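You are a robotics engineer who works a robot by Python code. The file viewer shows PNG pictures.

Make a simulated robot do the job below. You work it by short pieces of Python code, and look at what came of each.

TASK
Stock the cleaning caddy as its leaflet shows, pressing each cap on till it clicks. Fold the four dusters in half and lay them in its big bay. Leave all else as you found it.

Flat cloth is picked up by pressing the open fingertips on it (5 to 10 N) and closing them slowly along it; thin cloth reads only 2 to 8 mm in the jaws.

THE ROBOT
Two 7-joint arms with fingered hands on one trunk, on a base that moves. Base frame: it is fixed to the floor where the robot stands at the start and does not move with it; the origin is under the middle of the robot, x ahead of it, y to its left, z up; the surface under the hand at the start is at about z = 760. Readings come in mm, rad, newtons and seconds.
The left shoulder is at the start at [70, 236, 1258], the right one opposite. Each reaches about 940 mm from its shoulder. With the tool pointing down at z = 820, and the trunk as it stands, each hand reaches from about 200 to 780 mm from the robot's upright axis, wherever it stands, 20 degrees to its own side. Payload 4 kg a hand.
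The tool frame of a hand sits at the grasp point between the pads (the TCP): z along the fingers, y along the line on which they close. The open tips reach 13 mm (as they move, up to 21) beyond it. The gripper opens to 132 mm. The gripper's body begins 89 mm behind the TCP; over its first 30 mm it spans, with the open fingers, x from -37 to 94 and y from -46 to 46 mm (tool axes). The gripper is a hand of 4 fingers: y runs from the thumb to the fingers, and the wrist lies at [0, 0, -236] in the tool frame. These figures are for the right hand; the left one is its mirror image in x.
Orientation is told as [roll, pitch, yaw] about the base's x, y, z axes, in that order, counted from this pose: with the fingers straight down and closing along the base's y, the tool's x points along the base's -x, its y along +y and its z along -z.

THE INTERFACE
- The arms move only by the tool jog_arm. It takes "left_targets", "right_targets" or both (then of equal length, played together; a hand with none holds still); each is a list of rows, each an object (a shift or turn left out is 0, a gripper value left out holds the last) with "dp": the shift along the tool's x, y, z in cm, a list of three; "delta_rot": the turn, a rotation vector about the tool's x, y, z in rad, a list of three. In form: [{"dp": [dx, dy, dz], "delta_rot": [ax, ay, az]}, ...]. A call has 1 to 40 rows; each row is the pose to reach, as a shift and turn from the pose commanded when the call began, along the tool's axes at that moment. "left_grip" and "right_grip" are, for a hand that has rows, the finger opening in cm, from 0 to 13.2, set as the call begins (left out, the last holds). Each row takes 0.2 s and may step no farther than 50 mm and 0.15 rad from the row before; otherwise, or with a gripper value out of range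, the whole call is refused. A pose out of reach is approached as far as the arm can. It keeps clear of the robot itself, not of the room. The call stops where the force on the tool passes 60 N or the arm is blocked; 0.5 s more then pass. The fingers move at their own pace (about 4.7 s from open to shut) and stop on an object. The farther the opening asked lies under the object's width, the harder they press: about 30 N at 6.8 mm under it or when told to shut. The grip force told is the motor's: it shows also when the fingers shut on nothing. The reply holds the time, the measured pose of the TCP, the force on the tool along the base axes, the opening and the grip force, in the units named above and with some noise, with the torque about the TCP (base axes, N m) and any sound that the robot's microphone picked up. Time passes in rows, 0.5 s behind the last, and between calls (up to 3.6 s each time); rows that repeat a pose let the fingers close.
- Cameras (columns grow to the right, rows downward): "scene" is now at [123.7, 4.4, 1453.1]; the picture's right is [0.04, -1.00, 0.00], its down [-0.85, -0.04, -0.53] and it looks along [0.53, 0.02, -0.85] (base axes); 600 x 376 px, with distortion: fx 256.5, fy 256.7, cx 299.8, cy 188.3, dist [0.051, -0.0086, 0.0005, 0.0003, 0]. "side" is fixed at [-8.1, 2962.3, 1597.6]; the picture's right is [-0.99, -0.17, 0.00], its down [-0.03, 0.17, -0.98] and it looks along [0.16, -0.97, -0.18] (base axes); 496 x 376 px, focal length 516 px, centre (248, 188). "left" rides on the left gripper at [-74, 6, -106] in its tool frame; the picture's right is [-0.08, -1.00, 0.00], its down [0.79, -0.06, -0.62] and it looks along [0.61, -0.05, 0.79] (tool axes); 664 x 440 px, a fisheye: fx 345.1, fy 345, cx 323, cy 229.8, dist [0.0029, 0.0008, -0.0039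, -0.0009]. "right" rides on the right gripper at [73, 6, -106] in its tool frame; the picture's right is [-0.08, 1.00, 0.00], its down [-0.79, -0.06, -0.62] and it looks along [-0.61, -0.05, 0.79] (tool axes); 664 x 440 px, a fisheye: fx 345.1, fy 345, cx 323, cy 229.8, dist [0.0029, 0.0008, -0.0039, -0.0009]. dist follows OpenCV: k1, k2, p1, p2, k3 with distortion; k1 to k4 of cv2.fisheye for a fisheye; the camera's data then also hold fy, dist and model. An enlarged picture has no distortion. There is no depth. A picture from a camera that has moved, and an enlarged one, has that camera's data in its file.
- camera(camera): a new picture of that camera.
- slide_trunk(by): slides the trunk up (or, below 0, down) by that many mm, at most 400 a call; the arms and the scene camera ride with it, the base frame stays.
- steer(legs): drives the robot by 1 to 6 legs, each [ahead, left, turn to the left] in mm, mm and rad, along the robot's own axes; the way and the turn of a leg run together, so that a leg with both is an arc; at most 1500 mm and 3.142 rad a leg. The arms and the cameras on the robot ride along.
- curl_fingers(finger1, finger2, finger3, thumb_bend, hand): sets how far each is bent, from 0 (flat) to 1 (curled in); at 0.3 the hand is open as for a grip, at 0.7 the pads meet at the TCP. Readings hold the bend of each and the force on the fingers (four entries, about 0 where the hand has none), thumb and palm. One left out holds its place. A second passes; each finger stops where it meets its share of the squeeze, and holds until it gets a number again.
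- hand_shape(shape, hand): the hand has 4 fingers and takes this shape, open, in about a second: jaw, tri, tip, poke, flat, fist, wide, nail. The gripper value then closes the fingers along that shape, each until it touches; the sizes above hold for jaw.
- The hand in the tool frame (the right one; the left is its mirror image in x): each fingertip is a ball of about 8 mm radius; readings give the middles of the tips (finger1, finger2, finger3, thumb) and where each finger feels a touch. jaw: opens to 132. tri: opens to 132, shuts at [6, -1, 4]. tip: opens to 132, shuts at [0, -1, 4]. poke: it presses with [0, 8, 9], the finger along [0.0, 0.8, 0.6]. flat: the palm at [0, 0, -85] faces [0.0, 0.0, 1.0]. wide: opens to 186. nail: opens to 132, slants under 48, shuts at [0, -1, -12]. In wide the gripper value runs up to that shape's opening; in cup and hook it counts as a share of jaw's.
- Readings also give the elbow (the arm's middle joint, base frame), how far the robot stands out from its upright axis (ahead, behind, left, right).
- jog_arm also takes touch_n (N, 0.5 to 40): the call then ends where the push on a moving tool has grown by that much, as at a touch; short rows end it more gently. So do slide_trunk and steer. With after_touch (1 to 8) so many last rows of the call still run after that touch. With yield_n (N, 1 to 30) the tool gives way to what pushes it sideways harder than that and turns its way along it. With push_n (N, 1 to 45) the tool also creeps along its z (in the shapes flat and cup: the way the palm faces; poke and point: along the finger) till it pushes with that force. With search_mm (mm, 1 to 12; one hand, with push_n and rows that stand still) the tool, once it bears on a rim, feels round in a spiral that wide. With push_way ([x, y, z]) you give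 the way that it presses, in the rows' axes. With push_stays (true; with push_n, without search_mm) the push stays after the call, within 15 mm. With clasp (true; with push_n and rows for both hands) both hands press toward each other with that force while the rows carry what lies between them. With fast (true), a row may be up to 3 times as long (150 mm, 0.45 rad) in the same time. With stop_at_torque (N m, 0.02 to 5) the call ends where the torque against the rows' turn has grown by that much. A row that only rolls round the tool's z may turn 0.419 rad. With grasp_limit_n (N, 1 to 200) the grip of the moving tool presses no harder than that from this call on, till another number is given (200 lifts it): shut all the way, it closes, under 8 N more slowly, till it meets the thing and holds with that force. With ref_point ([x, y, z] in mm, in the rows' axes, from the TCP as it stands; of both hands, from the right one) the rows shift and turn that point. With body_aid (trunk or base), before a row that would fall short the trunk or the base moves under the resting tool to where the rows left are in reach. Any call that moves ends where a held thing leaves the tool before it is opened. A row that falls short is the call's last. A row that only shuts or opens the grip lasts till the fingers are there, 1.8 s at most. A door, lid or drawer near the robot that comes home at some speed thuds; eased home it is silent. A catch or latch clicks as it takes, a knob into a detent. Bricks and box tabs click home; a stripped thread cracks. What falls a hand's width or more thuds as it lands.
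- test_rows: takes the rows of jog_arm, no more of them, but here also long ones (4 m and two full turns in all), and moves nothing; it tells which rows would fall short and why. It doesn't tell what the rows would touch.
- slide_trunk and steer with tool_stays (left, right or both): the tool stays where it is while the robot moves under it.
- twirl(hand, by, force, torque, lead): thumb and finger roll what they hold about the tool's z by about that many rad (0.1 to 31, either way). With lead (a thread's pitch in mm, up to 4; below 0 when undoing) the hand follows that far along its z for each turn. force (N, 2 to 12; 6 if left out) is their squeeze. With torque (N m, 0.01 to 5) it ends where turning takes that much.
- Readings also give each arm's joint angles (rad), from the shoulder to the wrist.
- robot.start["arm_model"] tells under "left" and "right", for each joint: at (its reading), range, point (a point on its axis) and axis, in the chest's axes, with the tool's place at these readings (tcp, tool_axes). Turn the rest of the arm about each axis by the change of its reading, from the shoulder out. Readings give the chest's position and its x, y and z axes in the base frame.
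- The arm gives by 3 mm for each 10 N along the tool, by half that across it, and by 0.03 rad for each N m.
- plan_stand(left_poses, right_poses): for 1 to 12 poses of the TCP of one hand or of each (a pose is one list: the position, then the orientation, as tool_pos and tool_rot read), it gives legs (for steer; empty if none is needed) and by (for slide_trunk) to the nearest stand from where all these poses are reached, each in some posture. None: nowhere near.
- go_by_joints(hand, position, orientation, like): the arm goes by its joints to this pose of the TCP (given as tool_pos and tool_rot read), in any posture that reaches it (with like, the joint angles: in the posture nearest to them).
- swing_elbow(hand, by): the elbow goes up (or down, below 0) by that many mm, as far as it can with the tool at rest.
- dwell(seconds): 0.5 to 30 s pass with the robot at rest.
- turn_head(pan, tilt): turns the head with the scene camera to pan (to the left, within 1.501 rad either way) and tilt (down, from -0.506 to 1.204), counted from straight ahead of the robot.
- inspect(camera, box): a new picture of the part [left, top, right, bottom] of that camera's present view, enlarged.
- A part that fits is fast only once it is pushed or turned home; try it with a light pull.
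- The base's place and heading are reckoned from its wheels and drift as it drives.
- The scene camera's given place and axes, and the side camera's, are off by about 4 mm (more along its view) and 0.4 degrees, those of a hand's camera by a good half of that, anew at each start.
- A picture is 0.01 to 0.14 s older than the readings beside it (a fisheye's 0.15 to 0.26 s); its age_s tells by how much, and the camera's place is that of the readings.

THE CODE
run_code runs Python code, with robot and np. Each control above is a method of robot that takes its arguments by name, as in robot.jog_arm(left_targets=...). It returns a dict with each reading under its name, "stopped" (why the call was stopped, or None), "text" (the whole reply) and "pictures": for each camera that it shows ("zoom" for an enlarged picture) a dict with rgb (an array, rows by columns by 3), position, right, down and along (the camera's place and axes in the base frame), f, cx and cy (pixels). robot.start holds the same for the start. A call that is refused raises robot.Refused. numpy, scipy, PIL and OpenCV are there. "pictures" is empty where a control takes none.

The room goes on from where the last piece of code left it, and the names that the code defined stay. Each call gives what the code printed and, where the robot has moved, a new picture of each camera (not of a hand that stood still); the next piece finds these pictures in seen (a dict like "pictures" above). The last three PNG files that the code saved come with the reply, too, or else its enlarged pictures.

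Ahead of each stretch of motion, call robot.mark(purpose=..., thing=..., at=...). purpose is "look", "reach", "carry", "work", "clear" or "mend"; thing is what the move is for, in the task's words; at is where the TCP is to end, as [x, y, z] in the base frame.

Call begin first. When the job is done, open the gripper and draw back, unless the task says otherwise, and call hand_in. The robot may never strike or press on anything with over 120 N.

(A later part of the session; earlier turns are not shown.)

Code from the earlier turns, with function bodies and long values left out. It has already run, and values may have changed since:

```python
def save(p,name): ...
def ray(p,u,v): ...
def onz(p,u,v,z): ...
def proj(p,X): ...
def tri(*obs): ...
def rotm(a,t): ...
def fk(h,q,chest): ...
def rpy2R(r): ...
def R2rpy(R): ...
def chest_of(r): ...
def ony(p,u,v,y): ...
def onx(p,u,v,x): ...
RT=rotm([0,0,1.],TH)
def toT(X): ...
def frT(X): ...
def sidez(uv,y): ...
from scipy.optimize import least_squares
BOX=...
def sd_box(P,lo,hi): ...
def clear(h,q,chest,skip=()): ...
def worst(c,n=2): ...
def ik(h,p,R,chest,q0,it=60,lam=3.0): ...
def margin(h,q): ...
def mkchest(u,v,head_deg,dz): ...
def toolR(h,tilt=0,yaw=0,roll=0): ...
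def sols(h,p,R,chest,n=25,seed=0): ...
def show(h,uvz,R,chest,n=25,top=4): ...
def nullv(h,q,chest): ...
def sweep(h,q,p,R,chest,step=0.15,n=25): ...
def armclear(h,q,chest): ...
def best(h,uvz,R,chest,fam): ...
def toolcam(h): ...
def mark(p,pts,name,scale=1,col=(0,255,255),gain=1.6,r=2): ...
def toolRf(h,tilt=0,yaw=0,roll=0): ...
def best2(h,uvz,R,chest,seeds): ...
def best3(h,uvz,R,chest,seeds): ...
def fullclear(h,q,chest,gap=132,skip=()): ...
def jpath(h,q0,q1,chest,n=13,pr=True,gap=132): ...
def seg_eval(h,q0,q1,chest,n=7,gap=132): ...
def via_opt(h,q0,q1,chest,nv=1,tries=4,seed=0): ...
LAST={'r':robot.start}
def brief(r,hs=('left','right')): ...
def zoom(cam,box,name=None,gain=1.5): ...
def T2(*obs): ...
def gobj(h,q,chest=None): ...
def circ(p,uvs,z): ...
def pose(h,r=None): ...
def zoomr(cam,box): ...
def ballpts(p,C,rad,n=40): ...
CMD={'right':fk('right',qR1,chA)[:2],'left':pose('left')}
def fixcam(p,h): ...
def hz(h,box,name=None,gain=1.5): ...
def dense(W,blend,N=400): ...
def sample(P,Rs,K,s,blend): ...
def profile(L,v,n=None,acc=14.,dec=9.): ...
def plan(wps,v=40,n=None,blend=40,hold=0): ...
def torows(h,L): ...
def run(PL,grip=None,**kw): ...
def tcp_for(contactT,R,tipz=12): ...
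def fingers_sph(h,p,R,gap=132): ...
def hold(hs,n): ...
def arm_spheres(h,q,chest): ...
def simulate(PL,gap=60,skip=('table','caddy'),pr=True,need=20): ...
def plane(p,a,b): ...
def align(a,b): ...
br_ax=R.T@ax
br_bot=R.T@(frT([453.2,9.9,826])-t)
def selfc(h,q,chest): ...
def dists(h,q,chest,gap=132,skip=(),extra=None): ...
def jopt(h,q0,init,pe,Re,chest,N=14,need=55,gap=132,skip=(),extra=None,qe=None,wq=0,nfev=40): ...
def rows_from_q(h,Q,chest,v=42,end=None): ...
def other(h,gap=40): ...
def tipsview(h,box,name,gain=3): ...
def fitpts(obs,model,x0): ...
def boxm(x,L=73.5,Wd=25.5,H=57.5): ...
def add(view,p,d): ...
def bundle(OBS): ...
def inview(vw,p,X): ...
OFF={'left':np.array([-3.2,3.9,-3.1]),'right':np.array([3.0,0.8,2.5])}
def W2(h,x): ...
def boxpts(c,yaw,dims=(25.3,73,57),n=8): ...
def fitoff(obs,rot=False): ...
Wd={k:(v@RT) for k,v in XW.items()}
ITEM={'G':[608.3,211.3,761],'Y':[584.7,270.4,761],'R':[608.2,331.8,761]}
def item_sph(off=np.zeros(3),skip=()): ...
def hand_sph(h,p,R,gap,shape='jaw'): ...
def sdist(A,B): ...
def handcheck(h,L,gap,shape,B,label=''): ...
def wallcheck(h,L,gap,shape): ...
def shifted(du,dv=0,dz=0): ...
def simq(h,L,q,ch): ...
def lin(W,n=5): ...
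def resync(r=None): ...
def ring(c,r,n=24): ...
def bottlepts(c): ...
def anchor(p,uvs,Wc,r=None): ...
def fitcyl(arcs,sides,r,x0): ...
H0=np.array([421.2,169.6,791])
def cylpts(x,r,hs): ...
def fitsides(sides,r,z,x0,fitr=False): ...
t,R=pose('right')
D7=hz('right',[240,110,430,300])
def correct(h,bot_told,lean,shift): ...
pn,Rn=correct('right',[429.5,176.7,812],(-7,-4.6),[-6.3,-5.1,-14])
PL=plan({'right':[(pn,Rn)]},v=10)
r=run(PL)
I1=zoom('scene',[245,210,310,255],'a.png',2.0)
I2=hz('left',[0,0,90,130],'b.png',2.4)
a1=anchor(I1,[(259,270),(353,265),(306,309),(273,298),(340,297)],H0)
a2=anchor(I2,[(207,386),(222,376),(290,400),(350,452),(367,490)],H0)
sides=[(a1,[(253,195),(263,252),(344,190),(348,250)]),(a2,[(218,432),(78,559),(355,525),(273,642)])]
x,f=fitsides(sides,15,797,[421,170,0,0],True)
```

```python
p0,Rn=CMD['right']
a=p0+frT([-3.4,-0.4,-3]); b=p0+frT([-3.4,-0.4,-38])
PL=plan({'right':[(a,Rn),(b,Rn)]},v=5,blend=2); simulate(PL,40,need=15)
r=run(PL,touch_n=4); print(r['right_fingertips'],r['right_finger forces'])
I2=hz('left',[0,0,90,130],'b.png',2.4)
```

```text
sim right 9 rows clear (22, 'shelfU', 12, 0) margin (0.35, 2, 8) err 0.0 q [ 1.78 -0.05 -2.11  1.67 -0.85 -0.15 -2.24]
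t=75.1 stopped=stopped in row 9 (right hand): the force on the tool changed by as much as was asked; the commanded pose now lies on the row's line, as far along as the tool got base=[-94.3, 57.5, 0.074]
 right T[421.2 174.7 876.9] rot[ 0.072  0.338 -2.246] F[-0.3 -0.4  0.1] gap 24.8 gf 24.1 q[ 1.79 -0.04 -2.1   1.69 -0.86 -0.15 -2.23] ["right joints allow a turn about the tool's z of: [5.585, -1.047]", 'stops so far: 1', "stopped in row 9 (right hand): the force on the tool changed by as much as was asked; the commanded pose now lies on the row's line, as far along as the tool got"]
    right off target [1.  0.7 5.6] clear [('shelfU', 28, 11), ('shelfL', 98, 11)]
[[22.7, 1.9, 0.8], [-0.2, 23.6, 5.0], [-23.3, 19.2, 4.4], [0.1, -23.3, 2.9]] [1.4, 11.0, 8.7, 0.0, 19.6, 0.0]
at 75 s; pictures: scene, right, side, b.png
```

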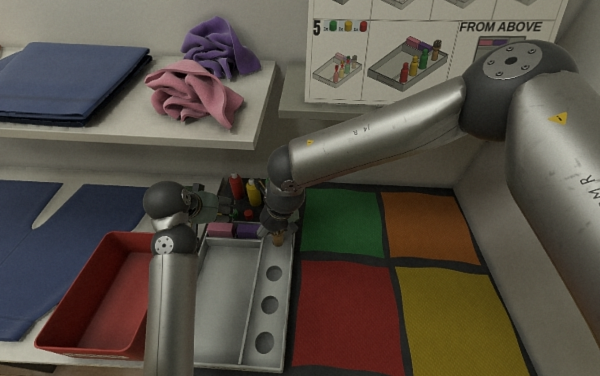

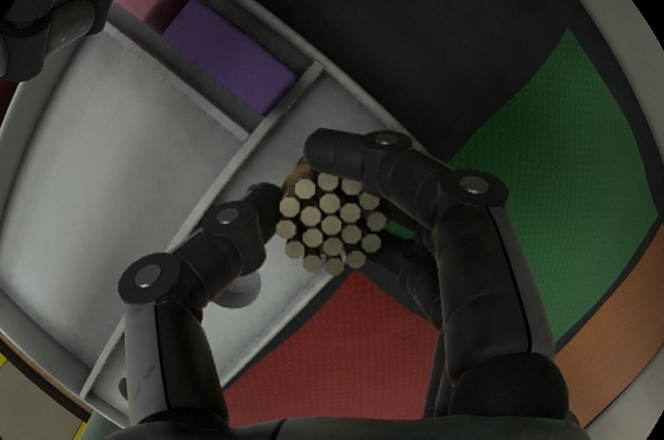

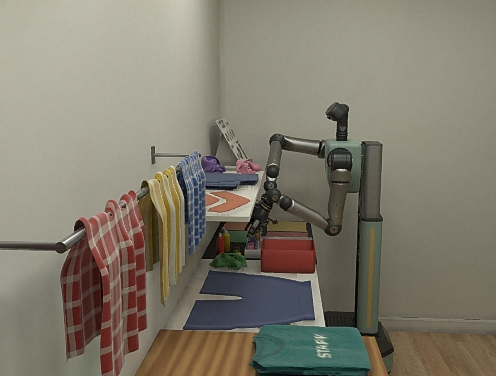

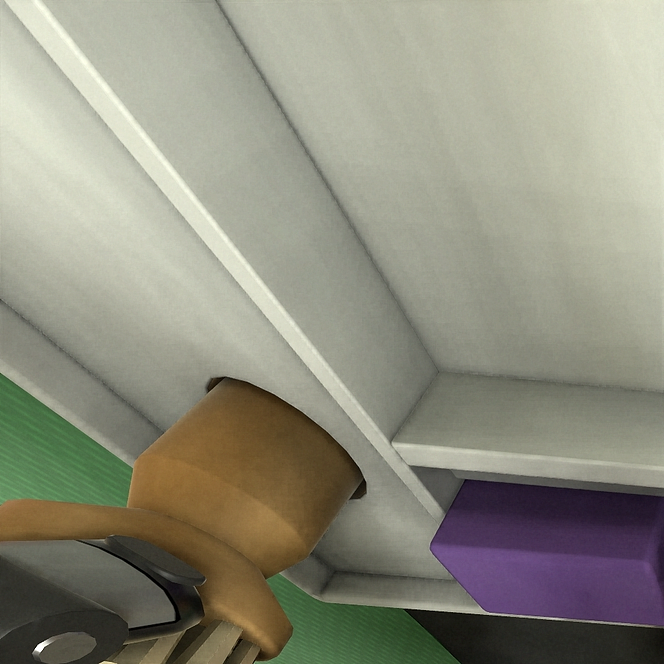

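```python
CMD['right']=(pose('right')[0]+frT([-0.3,-0.7,0]),Rn)
HOLE={'G':[325.8,168.8],'Y':[246.2,167.9],'R':[165.6,167.4]}
def seqscore(h,W,q,ch,n=4,gap=45):
    Q_,E=simq(h,lin(W,n),q,ch); D=np.array([dists(h,qq,ch,gap,('table','caddy','back','gcloth'))[0] for qq in Q_[n:]]); M=np.array([margin(h,qq) for qq in Q_[n:]])
    return int(D.min()),int(D.min(0).argmin()),round(float(M.min()),2),int(M.min(0).argmin())+1,round(E)
print([k for k in BOX if k not in ('table','caddy','back','gcloth')],'chest col head upper')
qL=np.array(LAST['r']['left_joint angles']); qR=np.array(LAST['r']['right_joint angles']); c0=toT(chest_of(LAST['r'])[0]); print(c0)
def seqR(k,y0,y1,t=42):
    u,v,_=ITEM[k]; hu,hv=HOLE[k]; Ra=toolRf('right',t,y0); Rb_=toolRf('right',t,y1)
    return [(frT([470,110,900]),Ra),(frT([u-40,v-40,850]),Ra),(frT([u,v,836]),Ra),(frT([u-10,v-10,850]),Ra),(frT([520,120,865]),Ra),(frT([430,70,900]),Ra),(frT([hu,hv,890]),Rb_),(frT([hu,hv,840]),Rb_)]
def seqL(k,y0,y1,t=35):
    u,v,_=ITEM[k]; hu,hv=HOLE[k]; Ra=toolR('left',t,y0); Rb_=toolR('left',t,y1)
    return [(frT([450,345,885]),Ra),(frT([u-40,v,860]),Ra),(frT([u,v,834]),Ra),(frT([u-10,v,860]),Ra),(frT([480,300,905]),Ra),(frT([330,280,905]),Ra),(frT([hu,hv,890]),Rb_),(frT([hu,hv,838]),Rb_)]
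for u,v,dz in [(-88,67,0),(-150,120,0),(-200,140,0),(-200,140,-50),(-240,140,0),(-240,140,-50),(-240,60,0),(-280,100,0),(-200,100,80)]:
    ch=shifted(u-c0[0],v-c0[1],dz)
    print((u,v,dz),'G',seqscore('right',seqR('G',40,45),qR,ch),'Y',seqscore('right',seqR('Y',35,55),qR,ch),'| Y',seqscore('left',seqL('Y',15,0),qL,ch),'R',seqscore('left',seqL('R',0,0),qL,ch),seqscore('left',seqL('R',0,-30),qL,ch))
```

```text
['rwall', 'shelfU', 'shelfL', 'leaf', 'bin'] chest col head upper
[ -86.    68.1 1258.4]
(-88, 67, 0) G (34, 2, 0.29, 3, 0) Y (41, 1, 0.18, 2, 0) | Y (2, 4, 0.0, 3, 18) R (-2, 5, 0.0, 3, 51) (30, 5, 0.0, 3, 73)
(-150, 120, 0) G (52, 2, 0.26, 3, 0) Y (43, 1, 0.1, 7, 0) | Y (21, 4, 0.13, 4, 0) R (10, 5, 0.0, 4, 0) (24, 4, 0.0, 3, 25)
(-200, 140, 0) G (55, 8, 0.24, 7, 0) Y (45, 1, 0.05, 7, 0) | Y (33, 1, 0.23, 6, 0) R (35, 1, 0.12, 4, 0) (35, 1, 0.03, 4, 0)
(-200, 140, -50) G (62, 2, 0.27, 7, 0) Y (45, 1, 0.17, 7, 0) | Y (0, 4, 0.09, 6, 0) R (1, 4, 0.0, 6, 19) (1, 4, 0.0, 4, 13)
(-240, 140, 0) G (48, 8, 0.0, 3, 31) Y (38, 8, 0.0, 3, 28) | Y (33, 1, 0.27, 6, 0) R (35, 1, 0.18, 6, 0) (35, 1, 0.11, 4, 0)
(-240, 140, -50) G (43, 8, 0.0, 3, 14) Y (-21, 1, 0.0, 2, 259) | Y (20, 4, 0.14, 6, 0) R (27, 4, 0.04, 6, 0) (27, 4, 0.03, 4, 0)
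(-240, 60, 0) G (25, 8, 0.0, 2, 185) Y (33, 8, 0.0, 2, 58) | Y (33, 1, 0.25, 4, 0) R (35, 1, 0.05, 4, 0) (-35, 6, 0.0, 2, 0)
(-280, 100, 0) G (53, 8, 0.0, 3, 81) Y (26, 8, 0.0, 2, 211) | Y (-78, 1, 0.0, 2, 215) R (-87, 1, 0.0, 2, 270) (-87, 1, 0.0, 2, 298)
(-200, 100, 80) G (43, 8, 0.0, 3, 40) Y (32, 8, 0.0, 3, 64) | Y (33, 1, 0.36, 2, 0) R (35, 1, 0.23, 4, 0) (23, 8, 0.15, 4, 0)
at 75 s; pictures: none, as the robot has not moved
```

```python
ITEM['B']=[421.2,169.6,765]
OFF['right']=np.array([1.5,2.5,2.0])
p0,Rn=CMD['right']
Rg=toolRf('right',42,42)
gG=tcp_for(W2('right',[608.3,211.3,830]),Rg,5)
W=[(p0-Rn[:,2]*38+frT([0,-3,0]),Rn),(frT([440,115,925]),toolRf('right',33,44)),(frT([520,130,905]),Rg),(gG-Rg[:,2]*52+frT([0,0,5]),Rg)]
PL=plan({'right':W},v=30,blend=22); PL['right']=[CMD['right']]*6+PL['right']; Q=simulate(PL,56,need=18)
handcheck('right',PL['right'],56,'jaw',item_sph(OFF['right']),'items'); handcheck('right',PL['right'],56,'jaw',other('left',58),'left hand')
handcheck('right',lin([W[-1],(gG,Rg)],6),54,'jaw',item_sph(OFF['right'],('G',)),'approach'); handcheck('right',lin([W[-1],(gG,Rg)],6),54,'jaw',item_sph(OFF['right']),'approach')
```

```text
sim right 18 rows clear (22, 'shelfL', 11, 17) margin (0.35, 2, 0) err 0.1 q [ 1.62  0.09 -2.15  1.37 -0.4  -0.25 -2.6 ]
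   items [3, 3, 3, 3, 3, 3, 4, 14, 14, 16, 20, 23, 32, 44, 53, 40, 29, 26] (3.7, 11, 26)
   left hand [66, 66, 66, 66, 66, 66, 68, 73, 89, 109, 119, 116, 113, 107, 96, 89, 85, 84] (66.9, 20, 21)
   approach [33, 26, 19, 13, 8, 4] (4.8, 23, 3)
   approach [20, 17, 12, 8, 7, 4] (4.8, 23, 10)
at 75 s; pictures: none, as the robot has not moved
```

```python
for tl,yw in [(42,55),(46,55),(48,60)]:
    Rg=toolRf('right',tl,yw); gG=tcp_for(W2('right',[608.3,211.3,829]),Rg,5); hd=frT([np.cos(np.radians(yw)),np.sin(np.radians(yw)),0])
    W=[(p0-Rn[:,2]*38+frT([0,-3,0]),Rn),(frT([440,112,922]),toolRf('right',35,46)),(frT([520,115,880]),toolRf('right',tl,yw-4)),(gG-hd*48+frT([0,0,14]),Rg)]
    PL=plan({'right':W},v=30,blend=22); PL['right']=[CMD['right']]*6+PL['right']; Q=simulate(PL,56,need=-100)
    handcheck('right',PL['right'],56,'jaw',item_sph(OFF['right']),'items')
    Lg=lin([W[-1],(gG,Rg)],6); handcheck('right',Lg,52,'jaw',item_sph(OFF['right'],('G',)),'approach')
    Q2_,E=simq('right',Lg+[(gG+[0,0,15],Rg)],Q['right'][-1],chest_of(LAST['r'])); print([int(armclear('right',q,chest_of(LAST['r']))) for q in Q['right']+Q2_],Q2_[-1].round(2))
```

```text
sim right 19 rows clear (26, 'shelfU', 11, 0) margin (0.14, 7, 17) err 0.1 q [ 1.56  0.14 -2.2   1.29 -0.25 -0.04 -2.86]
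   items [3, 3, 3, 3, 3, 3, 4, 14, 14, 13, 19, 18, 21, 27, 35, 40, 35, 25, 22] (3.7, 11, 26)
   approach [48, 41, 33, 26, 18, 11] (11.4, 23, 3)
[26, 26, 26, 26, 26, 26, 29, 34, 53, 87, 95, 80, 63, 51, 45, 36, 32, 31, 31, 31, 30, 30, 31, 31, 32, 23] [ 1.52  0.   -2.18  1.07 -0.28  0.06 -2.85]
 sim right 19 rows clear (26, 'shelfU', 11, 0) margin (0.1, 7, 18) err 0.1 q [ 1.54  0.18 -2.21  1.32 -0.16 -0.08 -2.9 ]
   items [3, 3, 3, 3, 3, 3, 4, 14, 14, 13, 19, 18, 21, 26, 34, 38, 36, 26, 23] (3.7, 11, 26)
   approach [48, 41, 33, 26, 18, 11] (11.4, 23, 3)
[26, 26, 26, 26, 26, 26, 29, 34, 53, 87, 96, 82, 68, 63, 57, 49, 46, 43, 42, 42, 42, 42, 42, 43, 44, 34] [ 1.5   0.04 -2.18  1.11 -0.19  0.01 -2.88]
 sim right 19 rows clear (26, 'shelfU', 11, 0) margin (0.01, 7, 17) err 0.1 q [ 1.52  0.2  -2.21  1.28 -0.09  0.02 -2.99]
   items [3, 3, 3, 3, 3, 3, 4, 14, 14, 13, 19, 18, 22, 28, 37, 42, 35, 26, 23] (3.7, 11, 26)
   approach [52, 44, 37, 29, 21, 14] (14.1, 23, 3)
[26, 26, 26, 26, 26, 26, 29, 34, 54, 87, 95, 80, 67, 64, 57, 50, 45, 43, 43, 43, 43, 44, 45, 47, 48, 37] [ 1.48  0.06 -2.19  1.07 -0.13  0.09 -2.96]
at 75 s; pictures: none, as the robot has not moved
```

```python
tl,yw=44,52
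Rg=toolRf('right',tl,yw); gG=tcp_for(W2('right',[608.3,211.3,827.5]),Rg,5); hd=frT([np.cos(np.radians(yw)),np.sin(np.radians(yw)),0])
W=[(p0-Rn[:,2]*38+frT([0,-3,0]),Rn),(frT([440,112,922]),toolRf('right',35,46)),(frT([520,115,880]),toolRf('right',tl,yw-4)),(gG-hd*48+frT([0,0,14]),Rg)]
PL=plan({'right':W},v=30,blend=22); PL['right']=[CMD['right']]*7+PL['right']; Q=simulate(PL,56,need=20)
robot.mark(purpose='reach',thing='green bottle',at=gG.tolist())
r=run(PL,{'right':55})
J1=hz('right',[130,0,450,260]); mark(J1,np.vstack([bottlepts(W2('right',ITEM[k])) for k in 'GYR']),'a.png',gain=2.2,r=1)
```

```text
sim right 20 rows clear (26, 'shelfU', 11, 0) margin (0.17, 7, 18) err 0.1 q [ 1.55  0.15 -2.2   1.33 -0.22 -0.12 -2.83]
t=80.7 stopped=None base=[-94.3, 57.5, 0.074]
 right T[577.5 174.1 847.3] rot[ 0.005  0.768 -2.154] F[-0.9 -0.2 -0.9] gap 55.6 gf 0.1 q[ 1.55  0.16 -2.19  1.35 -0.23 -0.14 -2.84] ["right joints allow a turn about the tool's z of: [5.934, -0.349]", 'stops so far: 1']
    right off target [-0.6  0.9  0.2] clear [('shelfL', 41, 9), ('back', 69, 19)]
at 81 s; pictures: scene, right, side, a.png
```

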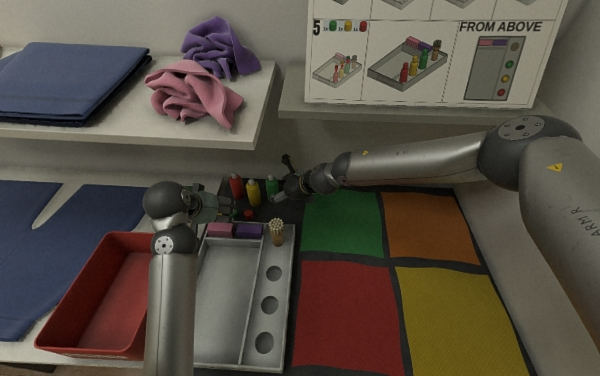

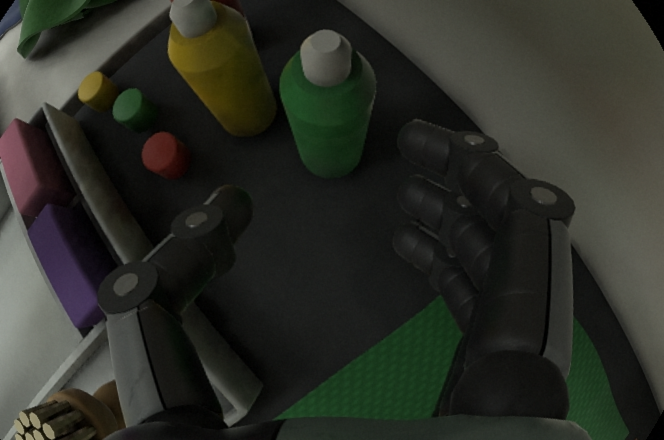

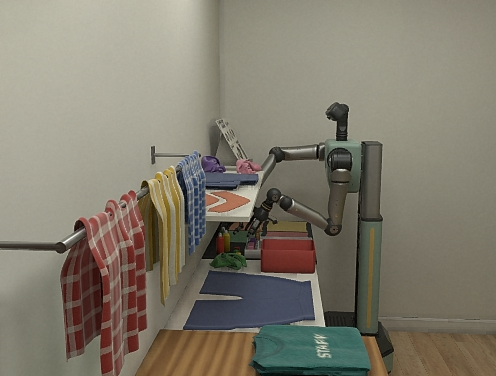

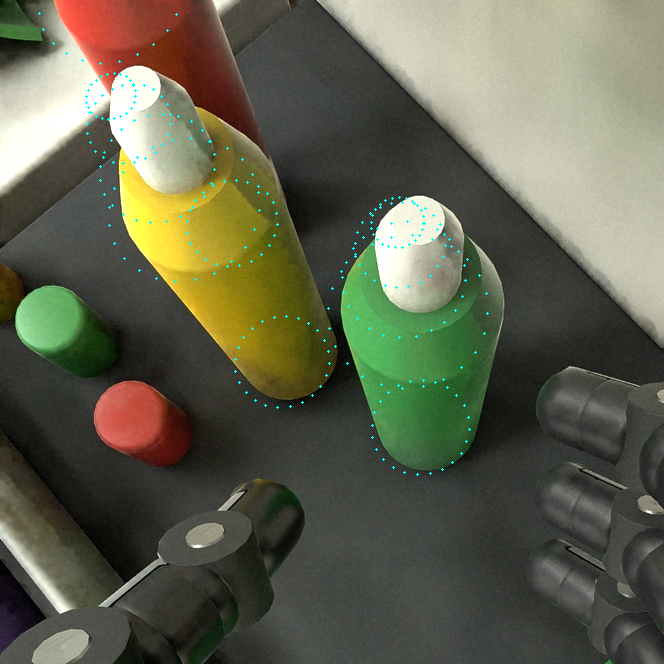

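```python
def basec(p,uvs,z): 
    c,r_,s=circ(p,uvs,z); return c,r_
off,e=fitoff([(J1,Wd['G'],(416,221)),(J1,Wd['Y'],(137,88)),(J1,Wd['capR'],(128,416)),(J1,Wd['capG'],(48,319))]); print(off,e)
for z in (877,880,883): print(z,toT(onz(J1,416,221,z)),toT(onz(J1,137,88,z)))
print(fitsides([(J1,[(343,315),(378,435),(503,315),(476,440)])],19.5,830,[612,212,0,0])[0])
for z in (760,763,766): print(z,circ(J1,[(380,442),(398,463),(425,470),(455,463),(474,442)],z))
for z in (846,849,852): print(z,circ(J1,[(341,305),(357,350),(420,377),(485,355),(504,300),(482,252)],z))
```

```text
[5.9 1.9 0.7] 1.4
877 [613.7 213.1 877. ] [591.7 273.7 877. ]
880 [612.3 211.3 880. ] [591.  270.1 880. ]
883 [610.9 209.5 883. ] [590.3 266.4 883. ]
[613.2  211.94   3.53   2.6 ]
760 (array([614.6, 215. ]), np.float64(21.27), np.float64(0.17))
763 (array([613.9, 214.1]), np.float64(20.97), np.float64(0.17))
766 (array([613.3, 213.3]), np.float64(20.67), np.float64(0.16))
846 (array([615. , 214.2]), np.float64(20.1), np.float64(0.48))
849 (array([613.9, 212.8]), np.float64(19.63), np.float64(0.47))
852 (array([612.8, 211.4]), np.float64(19.16), np.float64(0.46))
at 81 s; pictures: none, as the robot has not moved
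```

```python
gG=tcp_for([613.9,212.6,827],Rg,5)
PL=plan({'right':[(gG,Rg)]},v=14); simulate(PL,55,need=20)
r=run(PL,touch_n=5)
if r['stopped'] is None:
    r=run(hold(['right'],5),{'right':22},grasp_limit_n=20); print(r['right_fingertips'],r['right_finger forces'],r.get('right_touch'))
J2=hz('right',[200,90,460,330],'a.png',2.2)
```

```text
sim right 5 rows clear (33, 'back', 19, 4) margin (0.15, 7, 4) err 0.1 q [ 1.47  0.   -2.18  1.05 -0.24 -0.01 -2.85]
t=83.3 stopped=None base=[-94.3, 57.5, 0.074]
 right T[611.5 210.5 830.9] rot[ 0.003  0.766 -2.156] F[-0.6 -0.5 -0.8] gap 55.6 gf 0.0 q[ 1.48  0.01 -2.18  1.08 -0.24 -0.03 -2.84] ["right joints allow a turn about the tool's z of: [5.061, -0.524]", 'stops so far: 1']
    right off target [-0.3  0.7  0.3] clear [('back', 36, 19), ('shelfL', 41, 9)]
t=85.2 stopped=None base=[-94.3, 57.5, 0.074]
 right T[611.3 210.7 830.8] rot[ 0.005  0.764 -2.155] F[-0.6 -0.6 -1. ] gap 30.8 gf 19.6 q[ 1.48  0.01 -2.18  1.07 -0.24 -0.03 -2.84] ["right joints allow a turn about the tool's z of: [5.061, -0.524]", 'stops so far: 1']
    right off target [-0.5  0.8  0.2] clear [('shelfL', 40, 9), ('back', 42, 19)]
[[22.9, 16.7, 3.8], [0.4, 25.5, 6.2], [-23.0, 22.3, 4.1], [-0.4, -25.0, 3.2]] [3.2, 9.1, 6.8, 0.0, 19.1, 0.0] [[19.6, 13.9, 1.4], [-0.8, 20.3, 5.8], [-21.1, 16.9, 7.3], [-2.2, -19.3, 2.6]]
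at 85 s; pictures: scene, right, side, a.png
```

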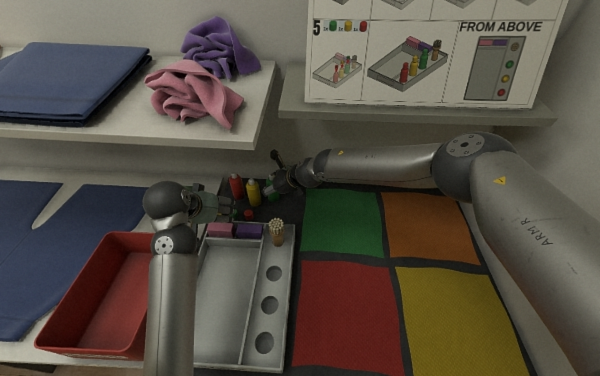

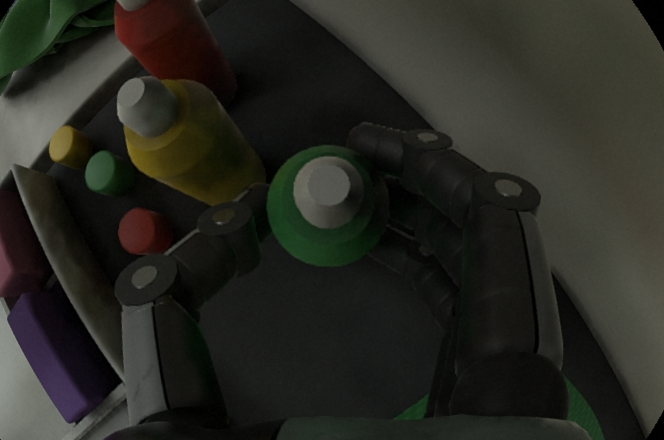

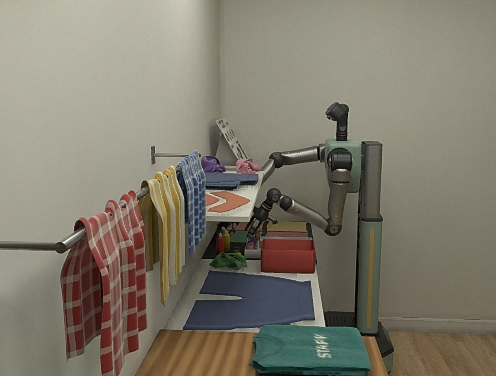

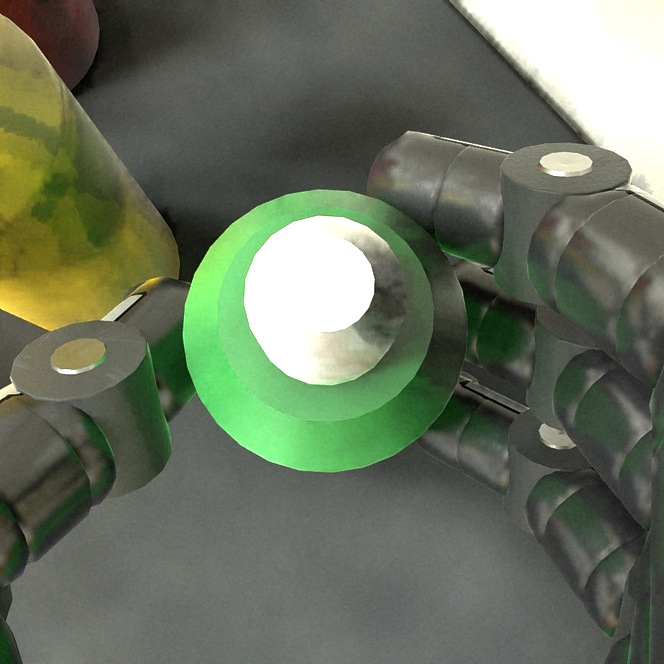

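```python
def axis_from_top(p,top_uv,body_uvs,rb=19.6):
    z=None
    for zz in np.arange(800,960,0.25):
        c,r_,s=circ(p,body_uvs,zz)
        if r_<=rb: z=zz; break
    T=onz(p,*top_uv,z+30.5)@RT; return np.r_[c,z],T
cb,T=axis_from_top(J2,(326,285),[(184,330),(326,189),(467,332),(326,472),(226,430),(426,430)]); print(cb,T)
del ITEM['G']
p0,_=CMD['right']; Rh=toolRf('right',44,55)
ph=tcp_for(W2('right',[*HOLE['G'],827+41]),Rh,5)
W=[(p0+frT([-2,-3,14]),Rg),(p0-hd*70+frT([0,0,30]),Rg),(frT([480,85,885]),Rg),(frT([375,95,898]),Rh),(ph+frT([0,0,20]),Rh),(ph,Rh)]
PL=plan({'right':W},v=35,blend=25); Q=simulate(PL,40,need=20)
handcheck('right',PL['right'],40,'jaw',item_sph(OFF['right']),'items'); handcheck('right',PL['right'],40,'jaw',other('left',58),'left hand')
print([toT(p).round().tolist() for p,_ in PL['right']])
```

```text
[611.8 208.1 850.5] [611.978 206.608 881.   ]
 sim right 15 rows clear (32, 'shelfL', 9, 1) margin (0.12, 7, 8) err 0.1 q [ 1.61  0.28 -2.21  2.16 -0.28 -0.77 -2.72]
   items [17, 30, 59, 45, 37, 34, 39, 34, 41, 50, 37, 33, 38, 35, 34] (17.2, 23, 3)
   left hand [102, 104, 112, 125, 136, 152, 163, 161, 159, 156, 141, 121, 108, 108, 109] (102.8, 19, 17)
[[610.0, 208.0, 839.0], [600.0, 194.0, 848.0], [580.0, 169.0, 856.0], [556.0, 145.0, 864.0], [530.0, 124.0, 871.0], [504.0, 104.0, 878.0], [476.0, 89.0, 885.0], [443.0, 88.0, 890.0], [409.0, 92.0, 894.0], [378.0, 100.0, 897.0], [356.0, 123.0, 896.0], [338.0, 149.0, 895.0], [327.0, 166.0, 891.0], [325.0, 168.0, 879.0], [325.0, 168.0, 874.0]]
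at 85 s; pictures: none, as the robot has not moved
```

```python
robot.mark(purpose='carry',thing='green bottle',at=ph.tolist())
r=run(PL); print(r['right_fingertips'],r['right_finger forces'])
K1=zoom('scene',[235,235,320,320],'a.png',2.0)
K2=hz('right',[100,30,500,430],'b.png',2.0)
K3=zoom('side',[250,210,295,250],'c.png',2.0)
```

```text
t=88.7 stopped=None base=[-94.3, 57.5, 0.074]
 right T[324.7 169.2 873.3] rot[ 0.007  0.768 -2.098] F[-0.7  0.5 -2.4] gap 30.8 gf 19.8 q[ 1.61  0.27 -2.22  2.17 -0.28 -0.78 -2.71] ["right joints allow a turn about the tool's z of: [6.283, -0.524]", 'stops so far: 1']
    right off target [-0.6  0.7 -0.3] clear [('shelfL', 112, 5), ('rwall', 128, 5)]
[[22.9, 16.7, 3.8], [0.4, 25.5, 6.2], [-23.5, 21.4, 5.1], [-0.4, -25.0, 3.2]] [2.8, 9.0, 6.4, 0.1, 18.8, 0.1]
at 89 s; pictures: scene, right, side, a.png, b.png, c.png
```

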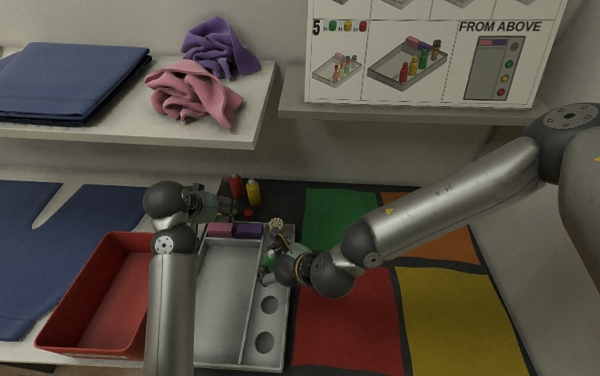

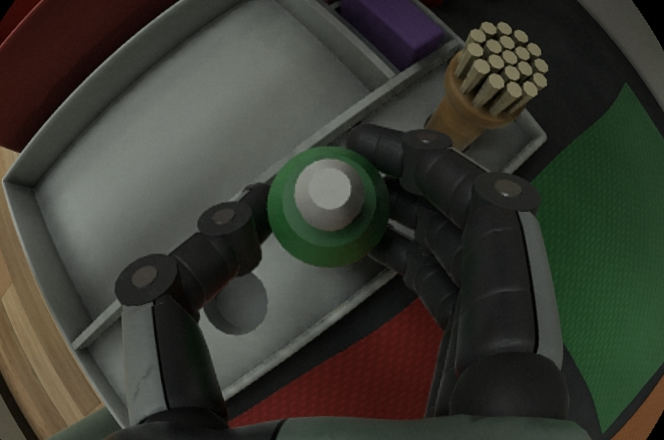

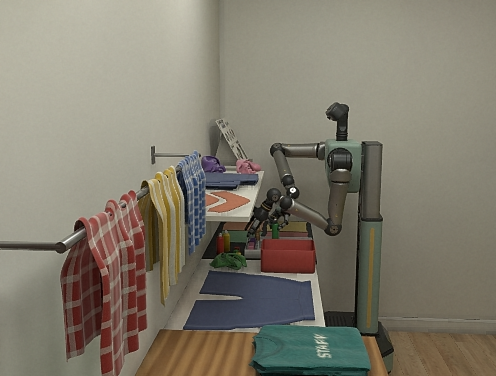

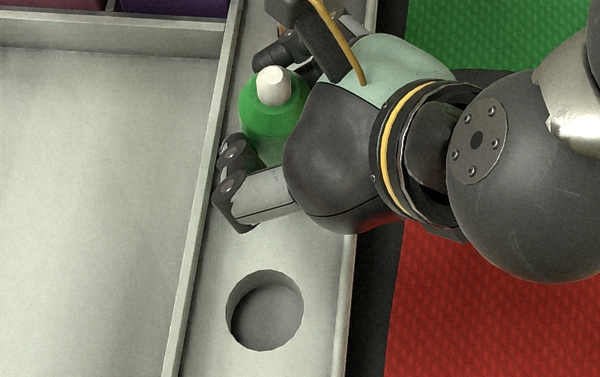

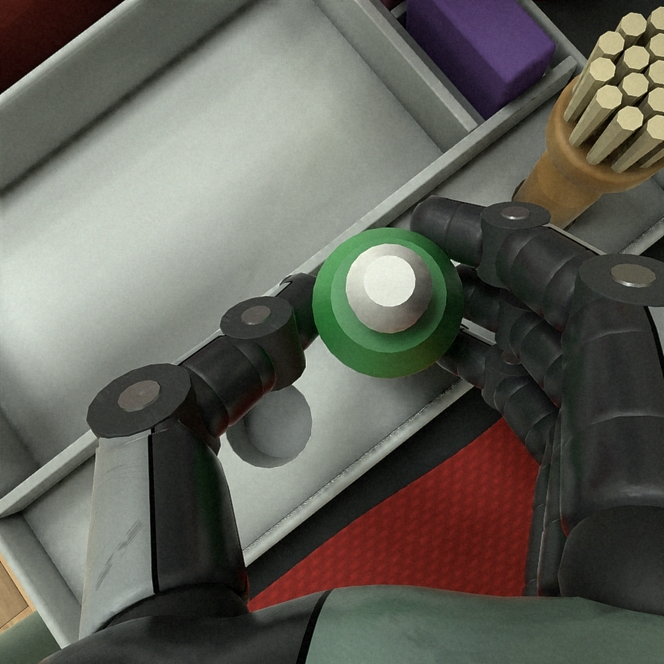

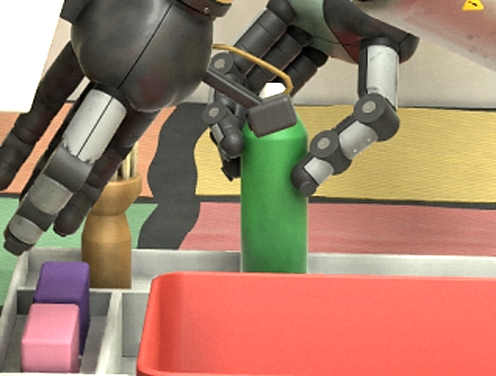

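```python
for z in (789,792,795): print(z,circ(K2,[(312,428),(298,392),(300,455),(270,467),(238,457),(226,432)],z))
print('dR',toT(onz(K2,467,131,807)),toT(onz(K2,479,121,807)),Wd['dRn'],Wd['dRf'])
cb,T=axis_from_top(K2,(390,280),[(313,302),(389,227),(464,303),(389,378),(336,356),(442,356)]); print(cb,T)
cb,T=axis_from_top(K2,(390,280),[(313,302),(389,227),(464,303),(389,378),(336,356),(442,356)],20); print(cb,T)
a1=anchor(K1,[(225,312),(303,308),(264,269),(263,351),(236,283),(292,338)],[246.2,167.9,791])
a3=anchor(K3,[(106.5,250)],[421.2,169.6,808])
print(fitsides([(a1,[(239,105),(311,100),(247,140)]),(a3,[(240,160),(243,265),(307,265),(306,200)])],19.7,802,[326,169,0,0],True))
print('top',T2((a1,273,75),(a3,273,70)))
```

```text
789 (array([249.1, 170.9]), np.float64(21.76), np.float64(0.4))
792 (array([250.1, 170.6]), np.float64(21.45), np.float64(0.39))
795 (array([251. , 170.3]), np.float64(21.14), np.float64(0.39))
dR [413.4 220.5 807. ] [421.  220.7 807. ] [409.121 217.747 806.061] [414.392 217.999 806.075]
[325.4  166.1  892.75] [325.548 164.308 923.25 ]
[325.6 166.5 890.5] [325.819 164.74  921.   ]
   anchor shift [3.4 4.2 0. ] r 21.85
(array([321.25, 164.25,   3.27,   1.19,  19.08]), array([-0. , -0. , -0. ,  0.1, -0.1, -0.1,  0.2]))
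top (array([323.4, 163.7, 918.4]), [0.2, 0.2])
at 89 s; pictures: none, as the robot has not moved
```

```python
pn,Rn=correct('right',[325.5,166.3,891],(1.0,-5.3),[4.0,5.0,-3])
PL=plan({'right':[(pn,Rn)]},v=8); PL['right']+= [(pn-[0,0,z],Rn) for z in (4,8,12,17,22,27,32,36,39)]; simulate(PL,40,need=20)
r=run(PL,touch_n=4); print(r['right_fingertips'],r['right_finger forces'])
K1=zoom('scene',[235,235,320,320],'a.png',2.0)
```

```text
sim right 12 rows clear (103, 'shelfL', 5, 10) margin (0.25, 7, 11) err 0.1 q [ 1.55  0.2  -2.26  2.05 -0.26 -0.78 -2.75]
t=91.7 stopped=stopped in row 12 (right hand): the force on the tool changed by as much as was asked; the commanded pose now lies on the row's line, as far along as the tool got base=[-94.3, 57.5, 0.074]
 right T[329.2 173.1 836.5] rot[ 0.054  0.731 -2.066] F[-0.5  0.1 -2.1] gap 30.2 gf 19.8 q[ 1.56  0.21 -2.25  2.08 -0.28 -0.79 -2.74] ["right joints allow a turn about the tool's z of: [6.283, -0.524]", 'stops so far: 1', "stopped in row 12 (right hand): the force on the tool changed by as much as was asked; the commanded pose now lies on the row's line, as far along as the tool got"]
    right off target [-0.2  0.5  5. ] clear [('shelfL', 103, 5), ('leaf', 128, 5)]
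[[23.0, 15.3, 4.3], [0.4, 25.5, 6.2], [-23.5, 21.4, 5.1], [-0.4, -25.0, 3.2]] [2.5, 9.3, 6.5, 0.0, 18.4, 0.0]
at 92 s; pictures: scene, right, side, a.png
```

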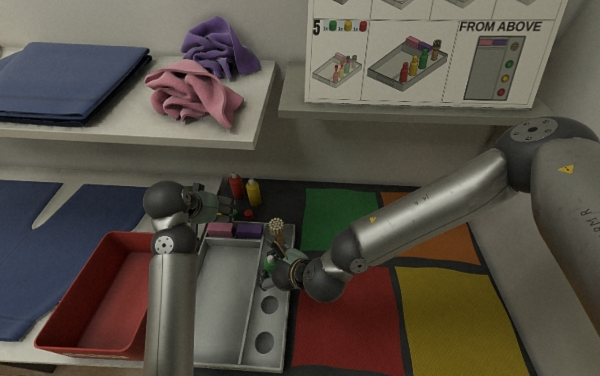

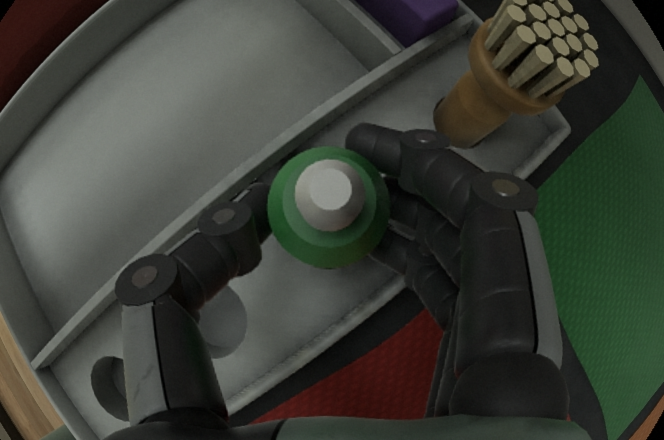

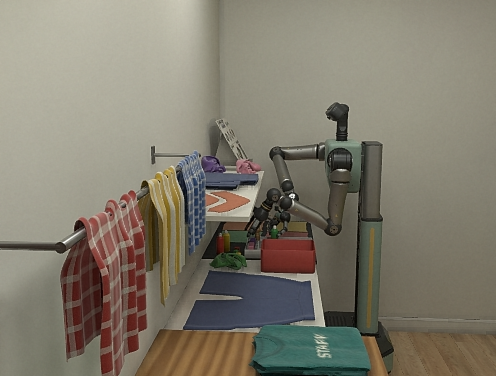

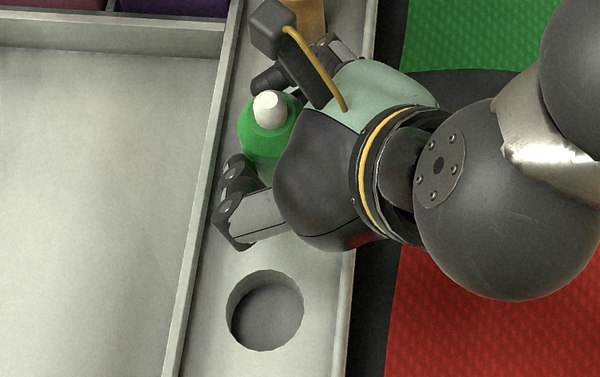

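```python
ITEM['G']=[325.8,168.8,765]
CMD['right']=(pose('right')[0]+frT([0.2,-0.5,0]),Rn)
OFF['right']=np.array([4.5,2.0,1.0])
p0,Rn=CMD['right']
tl,yw=44,52
Rg=toolRf('right',tl,yw); gY=tcp_for(W2('right',[584.7,270.4,826]),Rg,5); hd=frT([np.cos(np.radians(yw)),np.sin(np.radians(yw)),0])
W=[(p0-Rn[:,2]*25+frT([0,0,12]),Rn),(frT([315,115,925]),Rn),(frT([430,90,925]),Rg),(frT([535,150,880]),Rg),(gY-hd*48+frT([0,0,14]),Rg)]
PL=plan({'right':W},v=35,blend=25); PL['right']=[CMD['right']]*5+PL['right']; Q=simulate(PL,55,need=-100)
handcheck('right',PL['right'],55,'jaw',item_sph(OFF['right']),'items'); handcheck('right',PL['right'],55,'jaw',other('left',58),'left hand')
Lg=lin([W[-1],(gY,Rg)],6); handcheck('right',Lg,55,'jaw',item_sph(OFF['right'],('Y',)),'approach'); handcheck('right',Lg,55,'jaw',other('left',58),'left hand')
Q2_,E=simq('right',Lg+[(gY+[0,0,15],Rg)],Q['right'][-1],chest_of(LAST['r'])); print([int(armclear('right',q,chest_of(LAST['r']))) for q in Q['right']+Q2_],Q2_[-1].round(2))
```

```text
sim right 21 rows clear (45, 'shelfL', 10, 16) margin (0.19, 7, 15) err 0.1 q [ 1.51  0.04 -2.14  1.28 -0.28 -0.18 -2.8 ]
   items [5, 5, 5, 5, 5, 5, 10, 23, 41, 43, 47, 53, 38, 20, 17, 23, 27, 33, 34, 26, 21] (5.5, 11, 24)
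   left hand [119, 119, 119, 119, 119, 120, 122, 135, 146, 157, 150, 149, 147, 135, 123, 111, 94, 76, 61, 53, 51] (51.3, 19, 16)
   approach [32, 34, 37, 41, 44, 36] (32.2, 27, 12)
   left hand [50, 47, 45, 44, 44, 46] (44.6, 19, 17)
[103, 103, 103, 103, 103, 105, 111, 115, 92, 70, 56, 46, 49, 68, 65, 51, 45, 47, 50, 52, 53, 52, 52, 52, 53, 54, 55, 45] [ 1.47 -0.1  -2.13  1.03 -0.31 -0.07 -2.8 ]
at 92 s; pictures: none, as the robot has not moved
```

```python
robot.mark(purpose='reach',thing='yellow bottle',at=gY.tolist())
r=run(PL,{'right':55})
J1=hz('right',[170,0,450,230]); mark(J1,np.vstack([bottlepts(W2('right',ITEM[k])) for k in 'YR']),'a.png',gain=2.2,r=1)
```

```text
t=97.3 stopped=None base=[-94.3, 57.5, 0.074]
 right T[557.  232.7 844.9] rot[ 0.002  0.763 -2.152] F[-0.4 -0.1 -1.1] gap 54.8 gf 0.1 q[ 1.52  0.05 -2.13  1.3  -0.3  -0.2  -2.8 ] ["right joints allow a turn about the tool's z of: [4.887, -0.524]", 'stops so far: 1']
    right off target [-0.6  0.8  0.3] clear [('shelfL', 52, 10), ('leaf', 89, 10)]
at 97 s; pictures: scene, right, side, a.png
```

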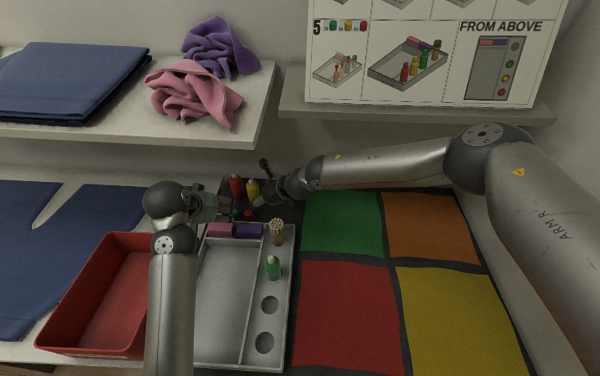

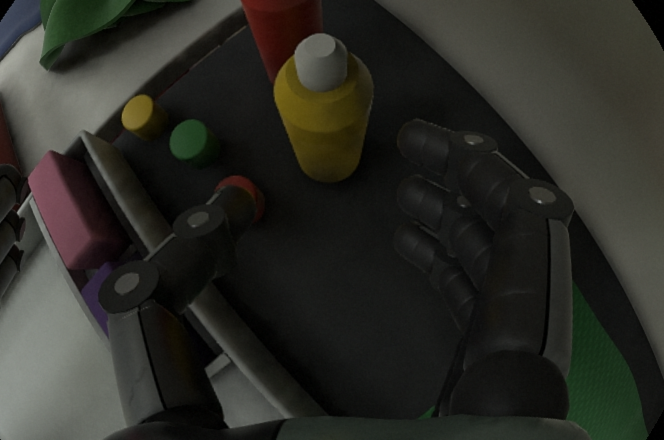

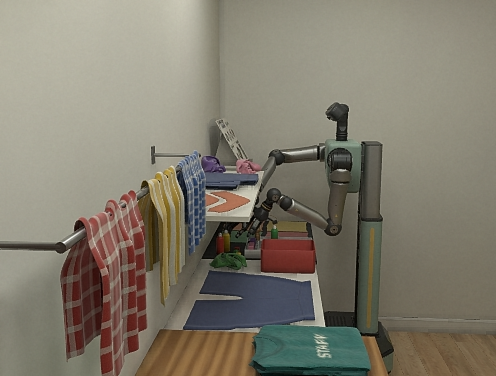

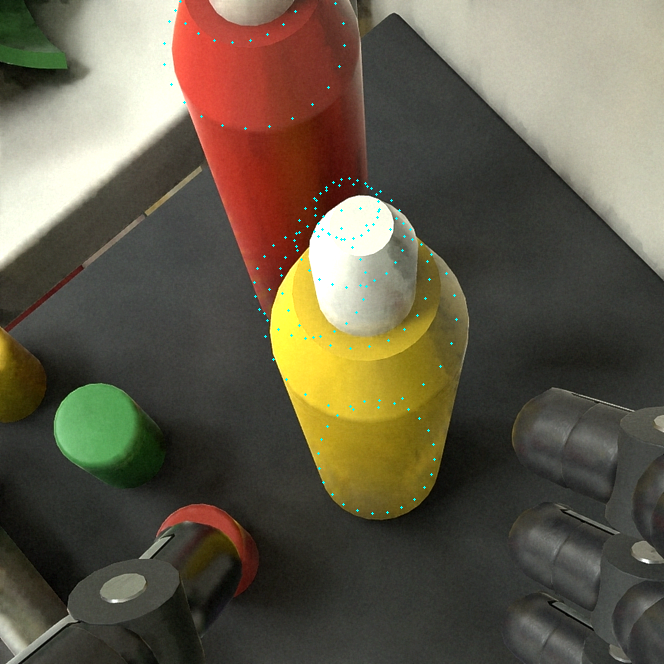

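```python
def fitbottle(p,top,base,body):
    def res(x):
        u,v,z=x; out=[*((onz(p,*top,z+116.6)@RT)[:2]-[u,v])]
        out+=[np.linalg.norm((onz(p,*uv,z+1.5)@RT)[:2]-[u,v])-19.6 for uv in base]
        out+=[np.linalg.norm((onz(p,*uv,z+86.5)@RT)[:2]-[u,v])-19.6 for uv in body]
        return np.array(out)
    o=least_squares(res,[*toT(onz(p,*top,878))[:2],761]); return o.x.round(1),o.fun.round(1)
x,f=fitbottle(J1,(362,226),[(326,490),(348,513),(380,520),(412,511),(433,488)],[(270,330),(295,392),(370,421),(440,397),(468,325)]); print(x,f)
gY=tcp_for([x[0],x[1],x[2]+66],Rg,5)+frT([0.3,-0.6,0])
PL=plan({'right':[(gY,Rg)]},v=14); simulate(PL,55,need=20)
r=run(PL,touch_n=5)
if r['stopped'] is None:
    r=run(hold(['right'],4),{'right':29},grasp_limit_n=20); print(r['right_fingertips'],r['right_finger forces'],r.get('right_touch'))
J2=hz('right',[200,90,460,330],'a.png',2.2)
```

```text
[588.6 268.9 762.3] [ 0.3 -0.5  0.6  0.3 -0.4 -0.4 -0.4  0.2 -0.1 -0.3  0.8  0.3]
 sim right 5 rows clear (52, 'shelfL', 9, 0) margin (0.18, 7, 4) err 0.1 q [ 1.44 -0.09 -2.13  1.02 -0.3  -0.08 -2.83]
t=99.7 stopped=None base=[-94.3, 57.5, 0.074]
 right T[586.4 266.4 832. ] rot[ 0.009  0.766 -2.15 ] F[-0.5  0.  -1.1] gap 54.8 gf 0.0 q[ 1.45 -0.09 -2.13  1.04 -0.3  -0.09 -2.82] ["right joints allow a turn about the tool's z of: [4.363, -0.524]", 'stops so far: 1']
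    right off target [-0.4  0.9  0.1] clear [('shelfL', 53, 9), ('back', 61, 19)]
t=101.8 stopped=None base=[-94.3, 57.5, 0.074]
 right T[586.  266.4 831.8] rot[ 0.007  0.765 -2.15 ] F[-1.4 -0.2 -1.1] gap 32.4 gf 16.9 q[ 1.45 -0.09 -2.13  1.04 -0.3  -0.09 -2.82] ["right joints allow a turn about the tool's z of: [4.363, -0.524]", 'stops so far: 1']
    right off target [-0.7  0.8 -0.1] clear [('shelfL', 53, 9), ('back', 67, 19)]
[[22.4, 20.7, 4.6], [0.2, 26.9, 4.2], [-23.0, 20.6, 4.0], [-0.1, -25.2, 2.8]] [3.6, 7.6, 4.0, 0.0, 15.0, 0.0] [[20.2, 17.3, 0.8], [0.4, 20.5, 5.1], [-20.0, 16.0, 6.9], [-1.0, -19.6, 3.0]]
at 102 s; pictures: scene, right, side, a.png
```

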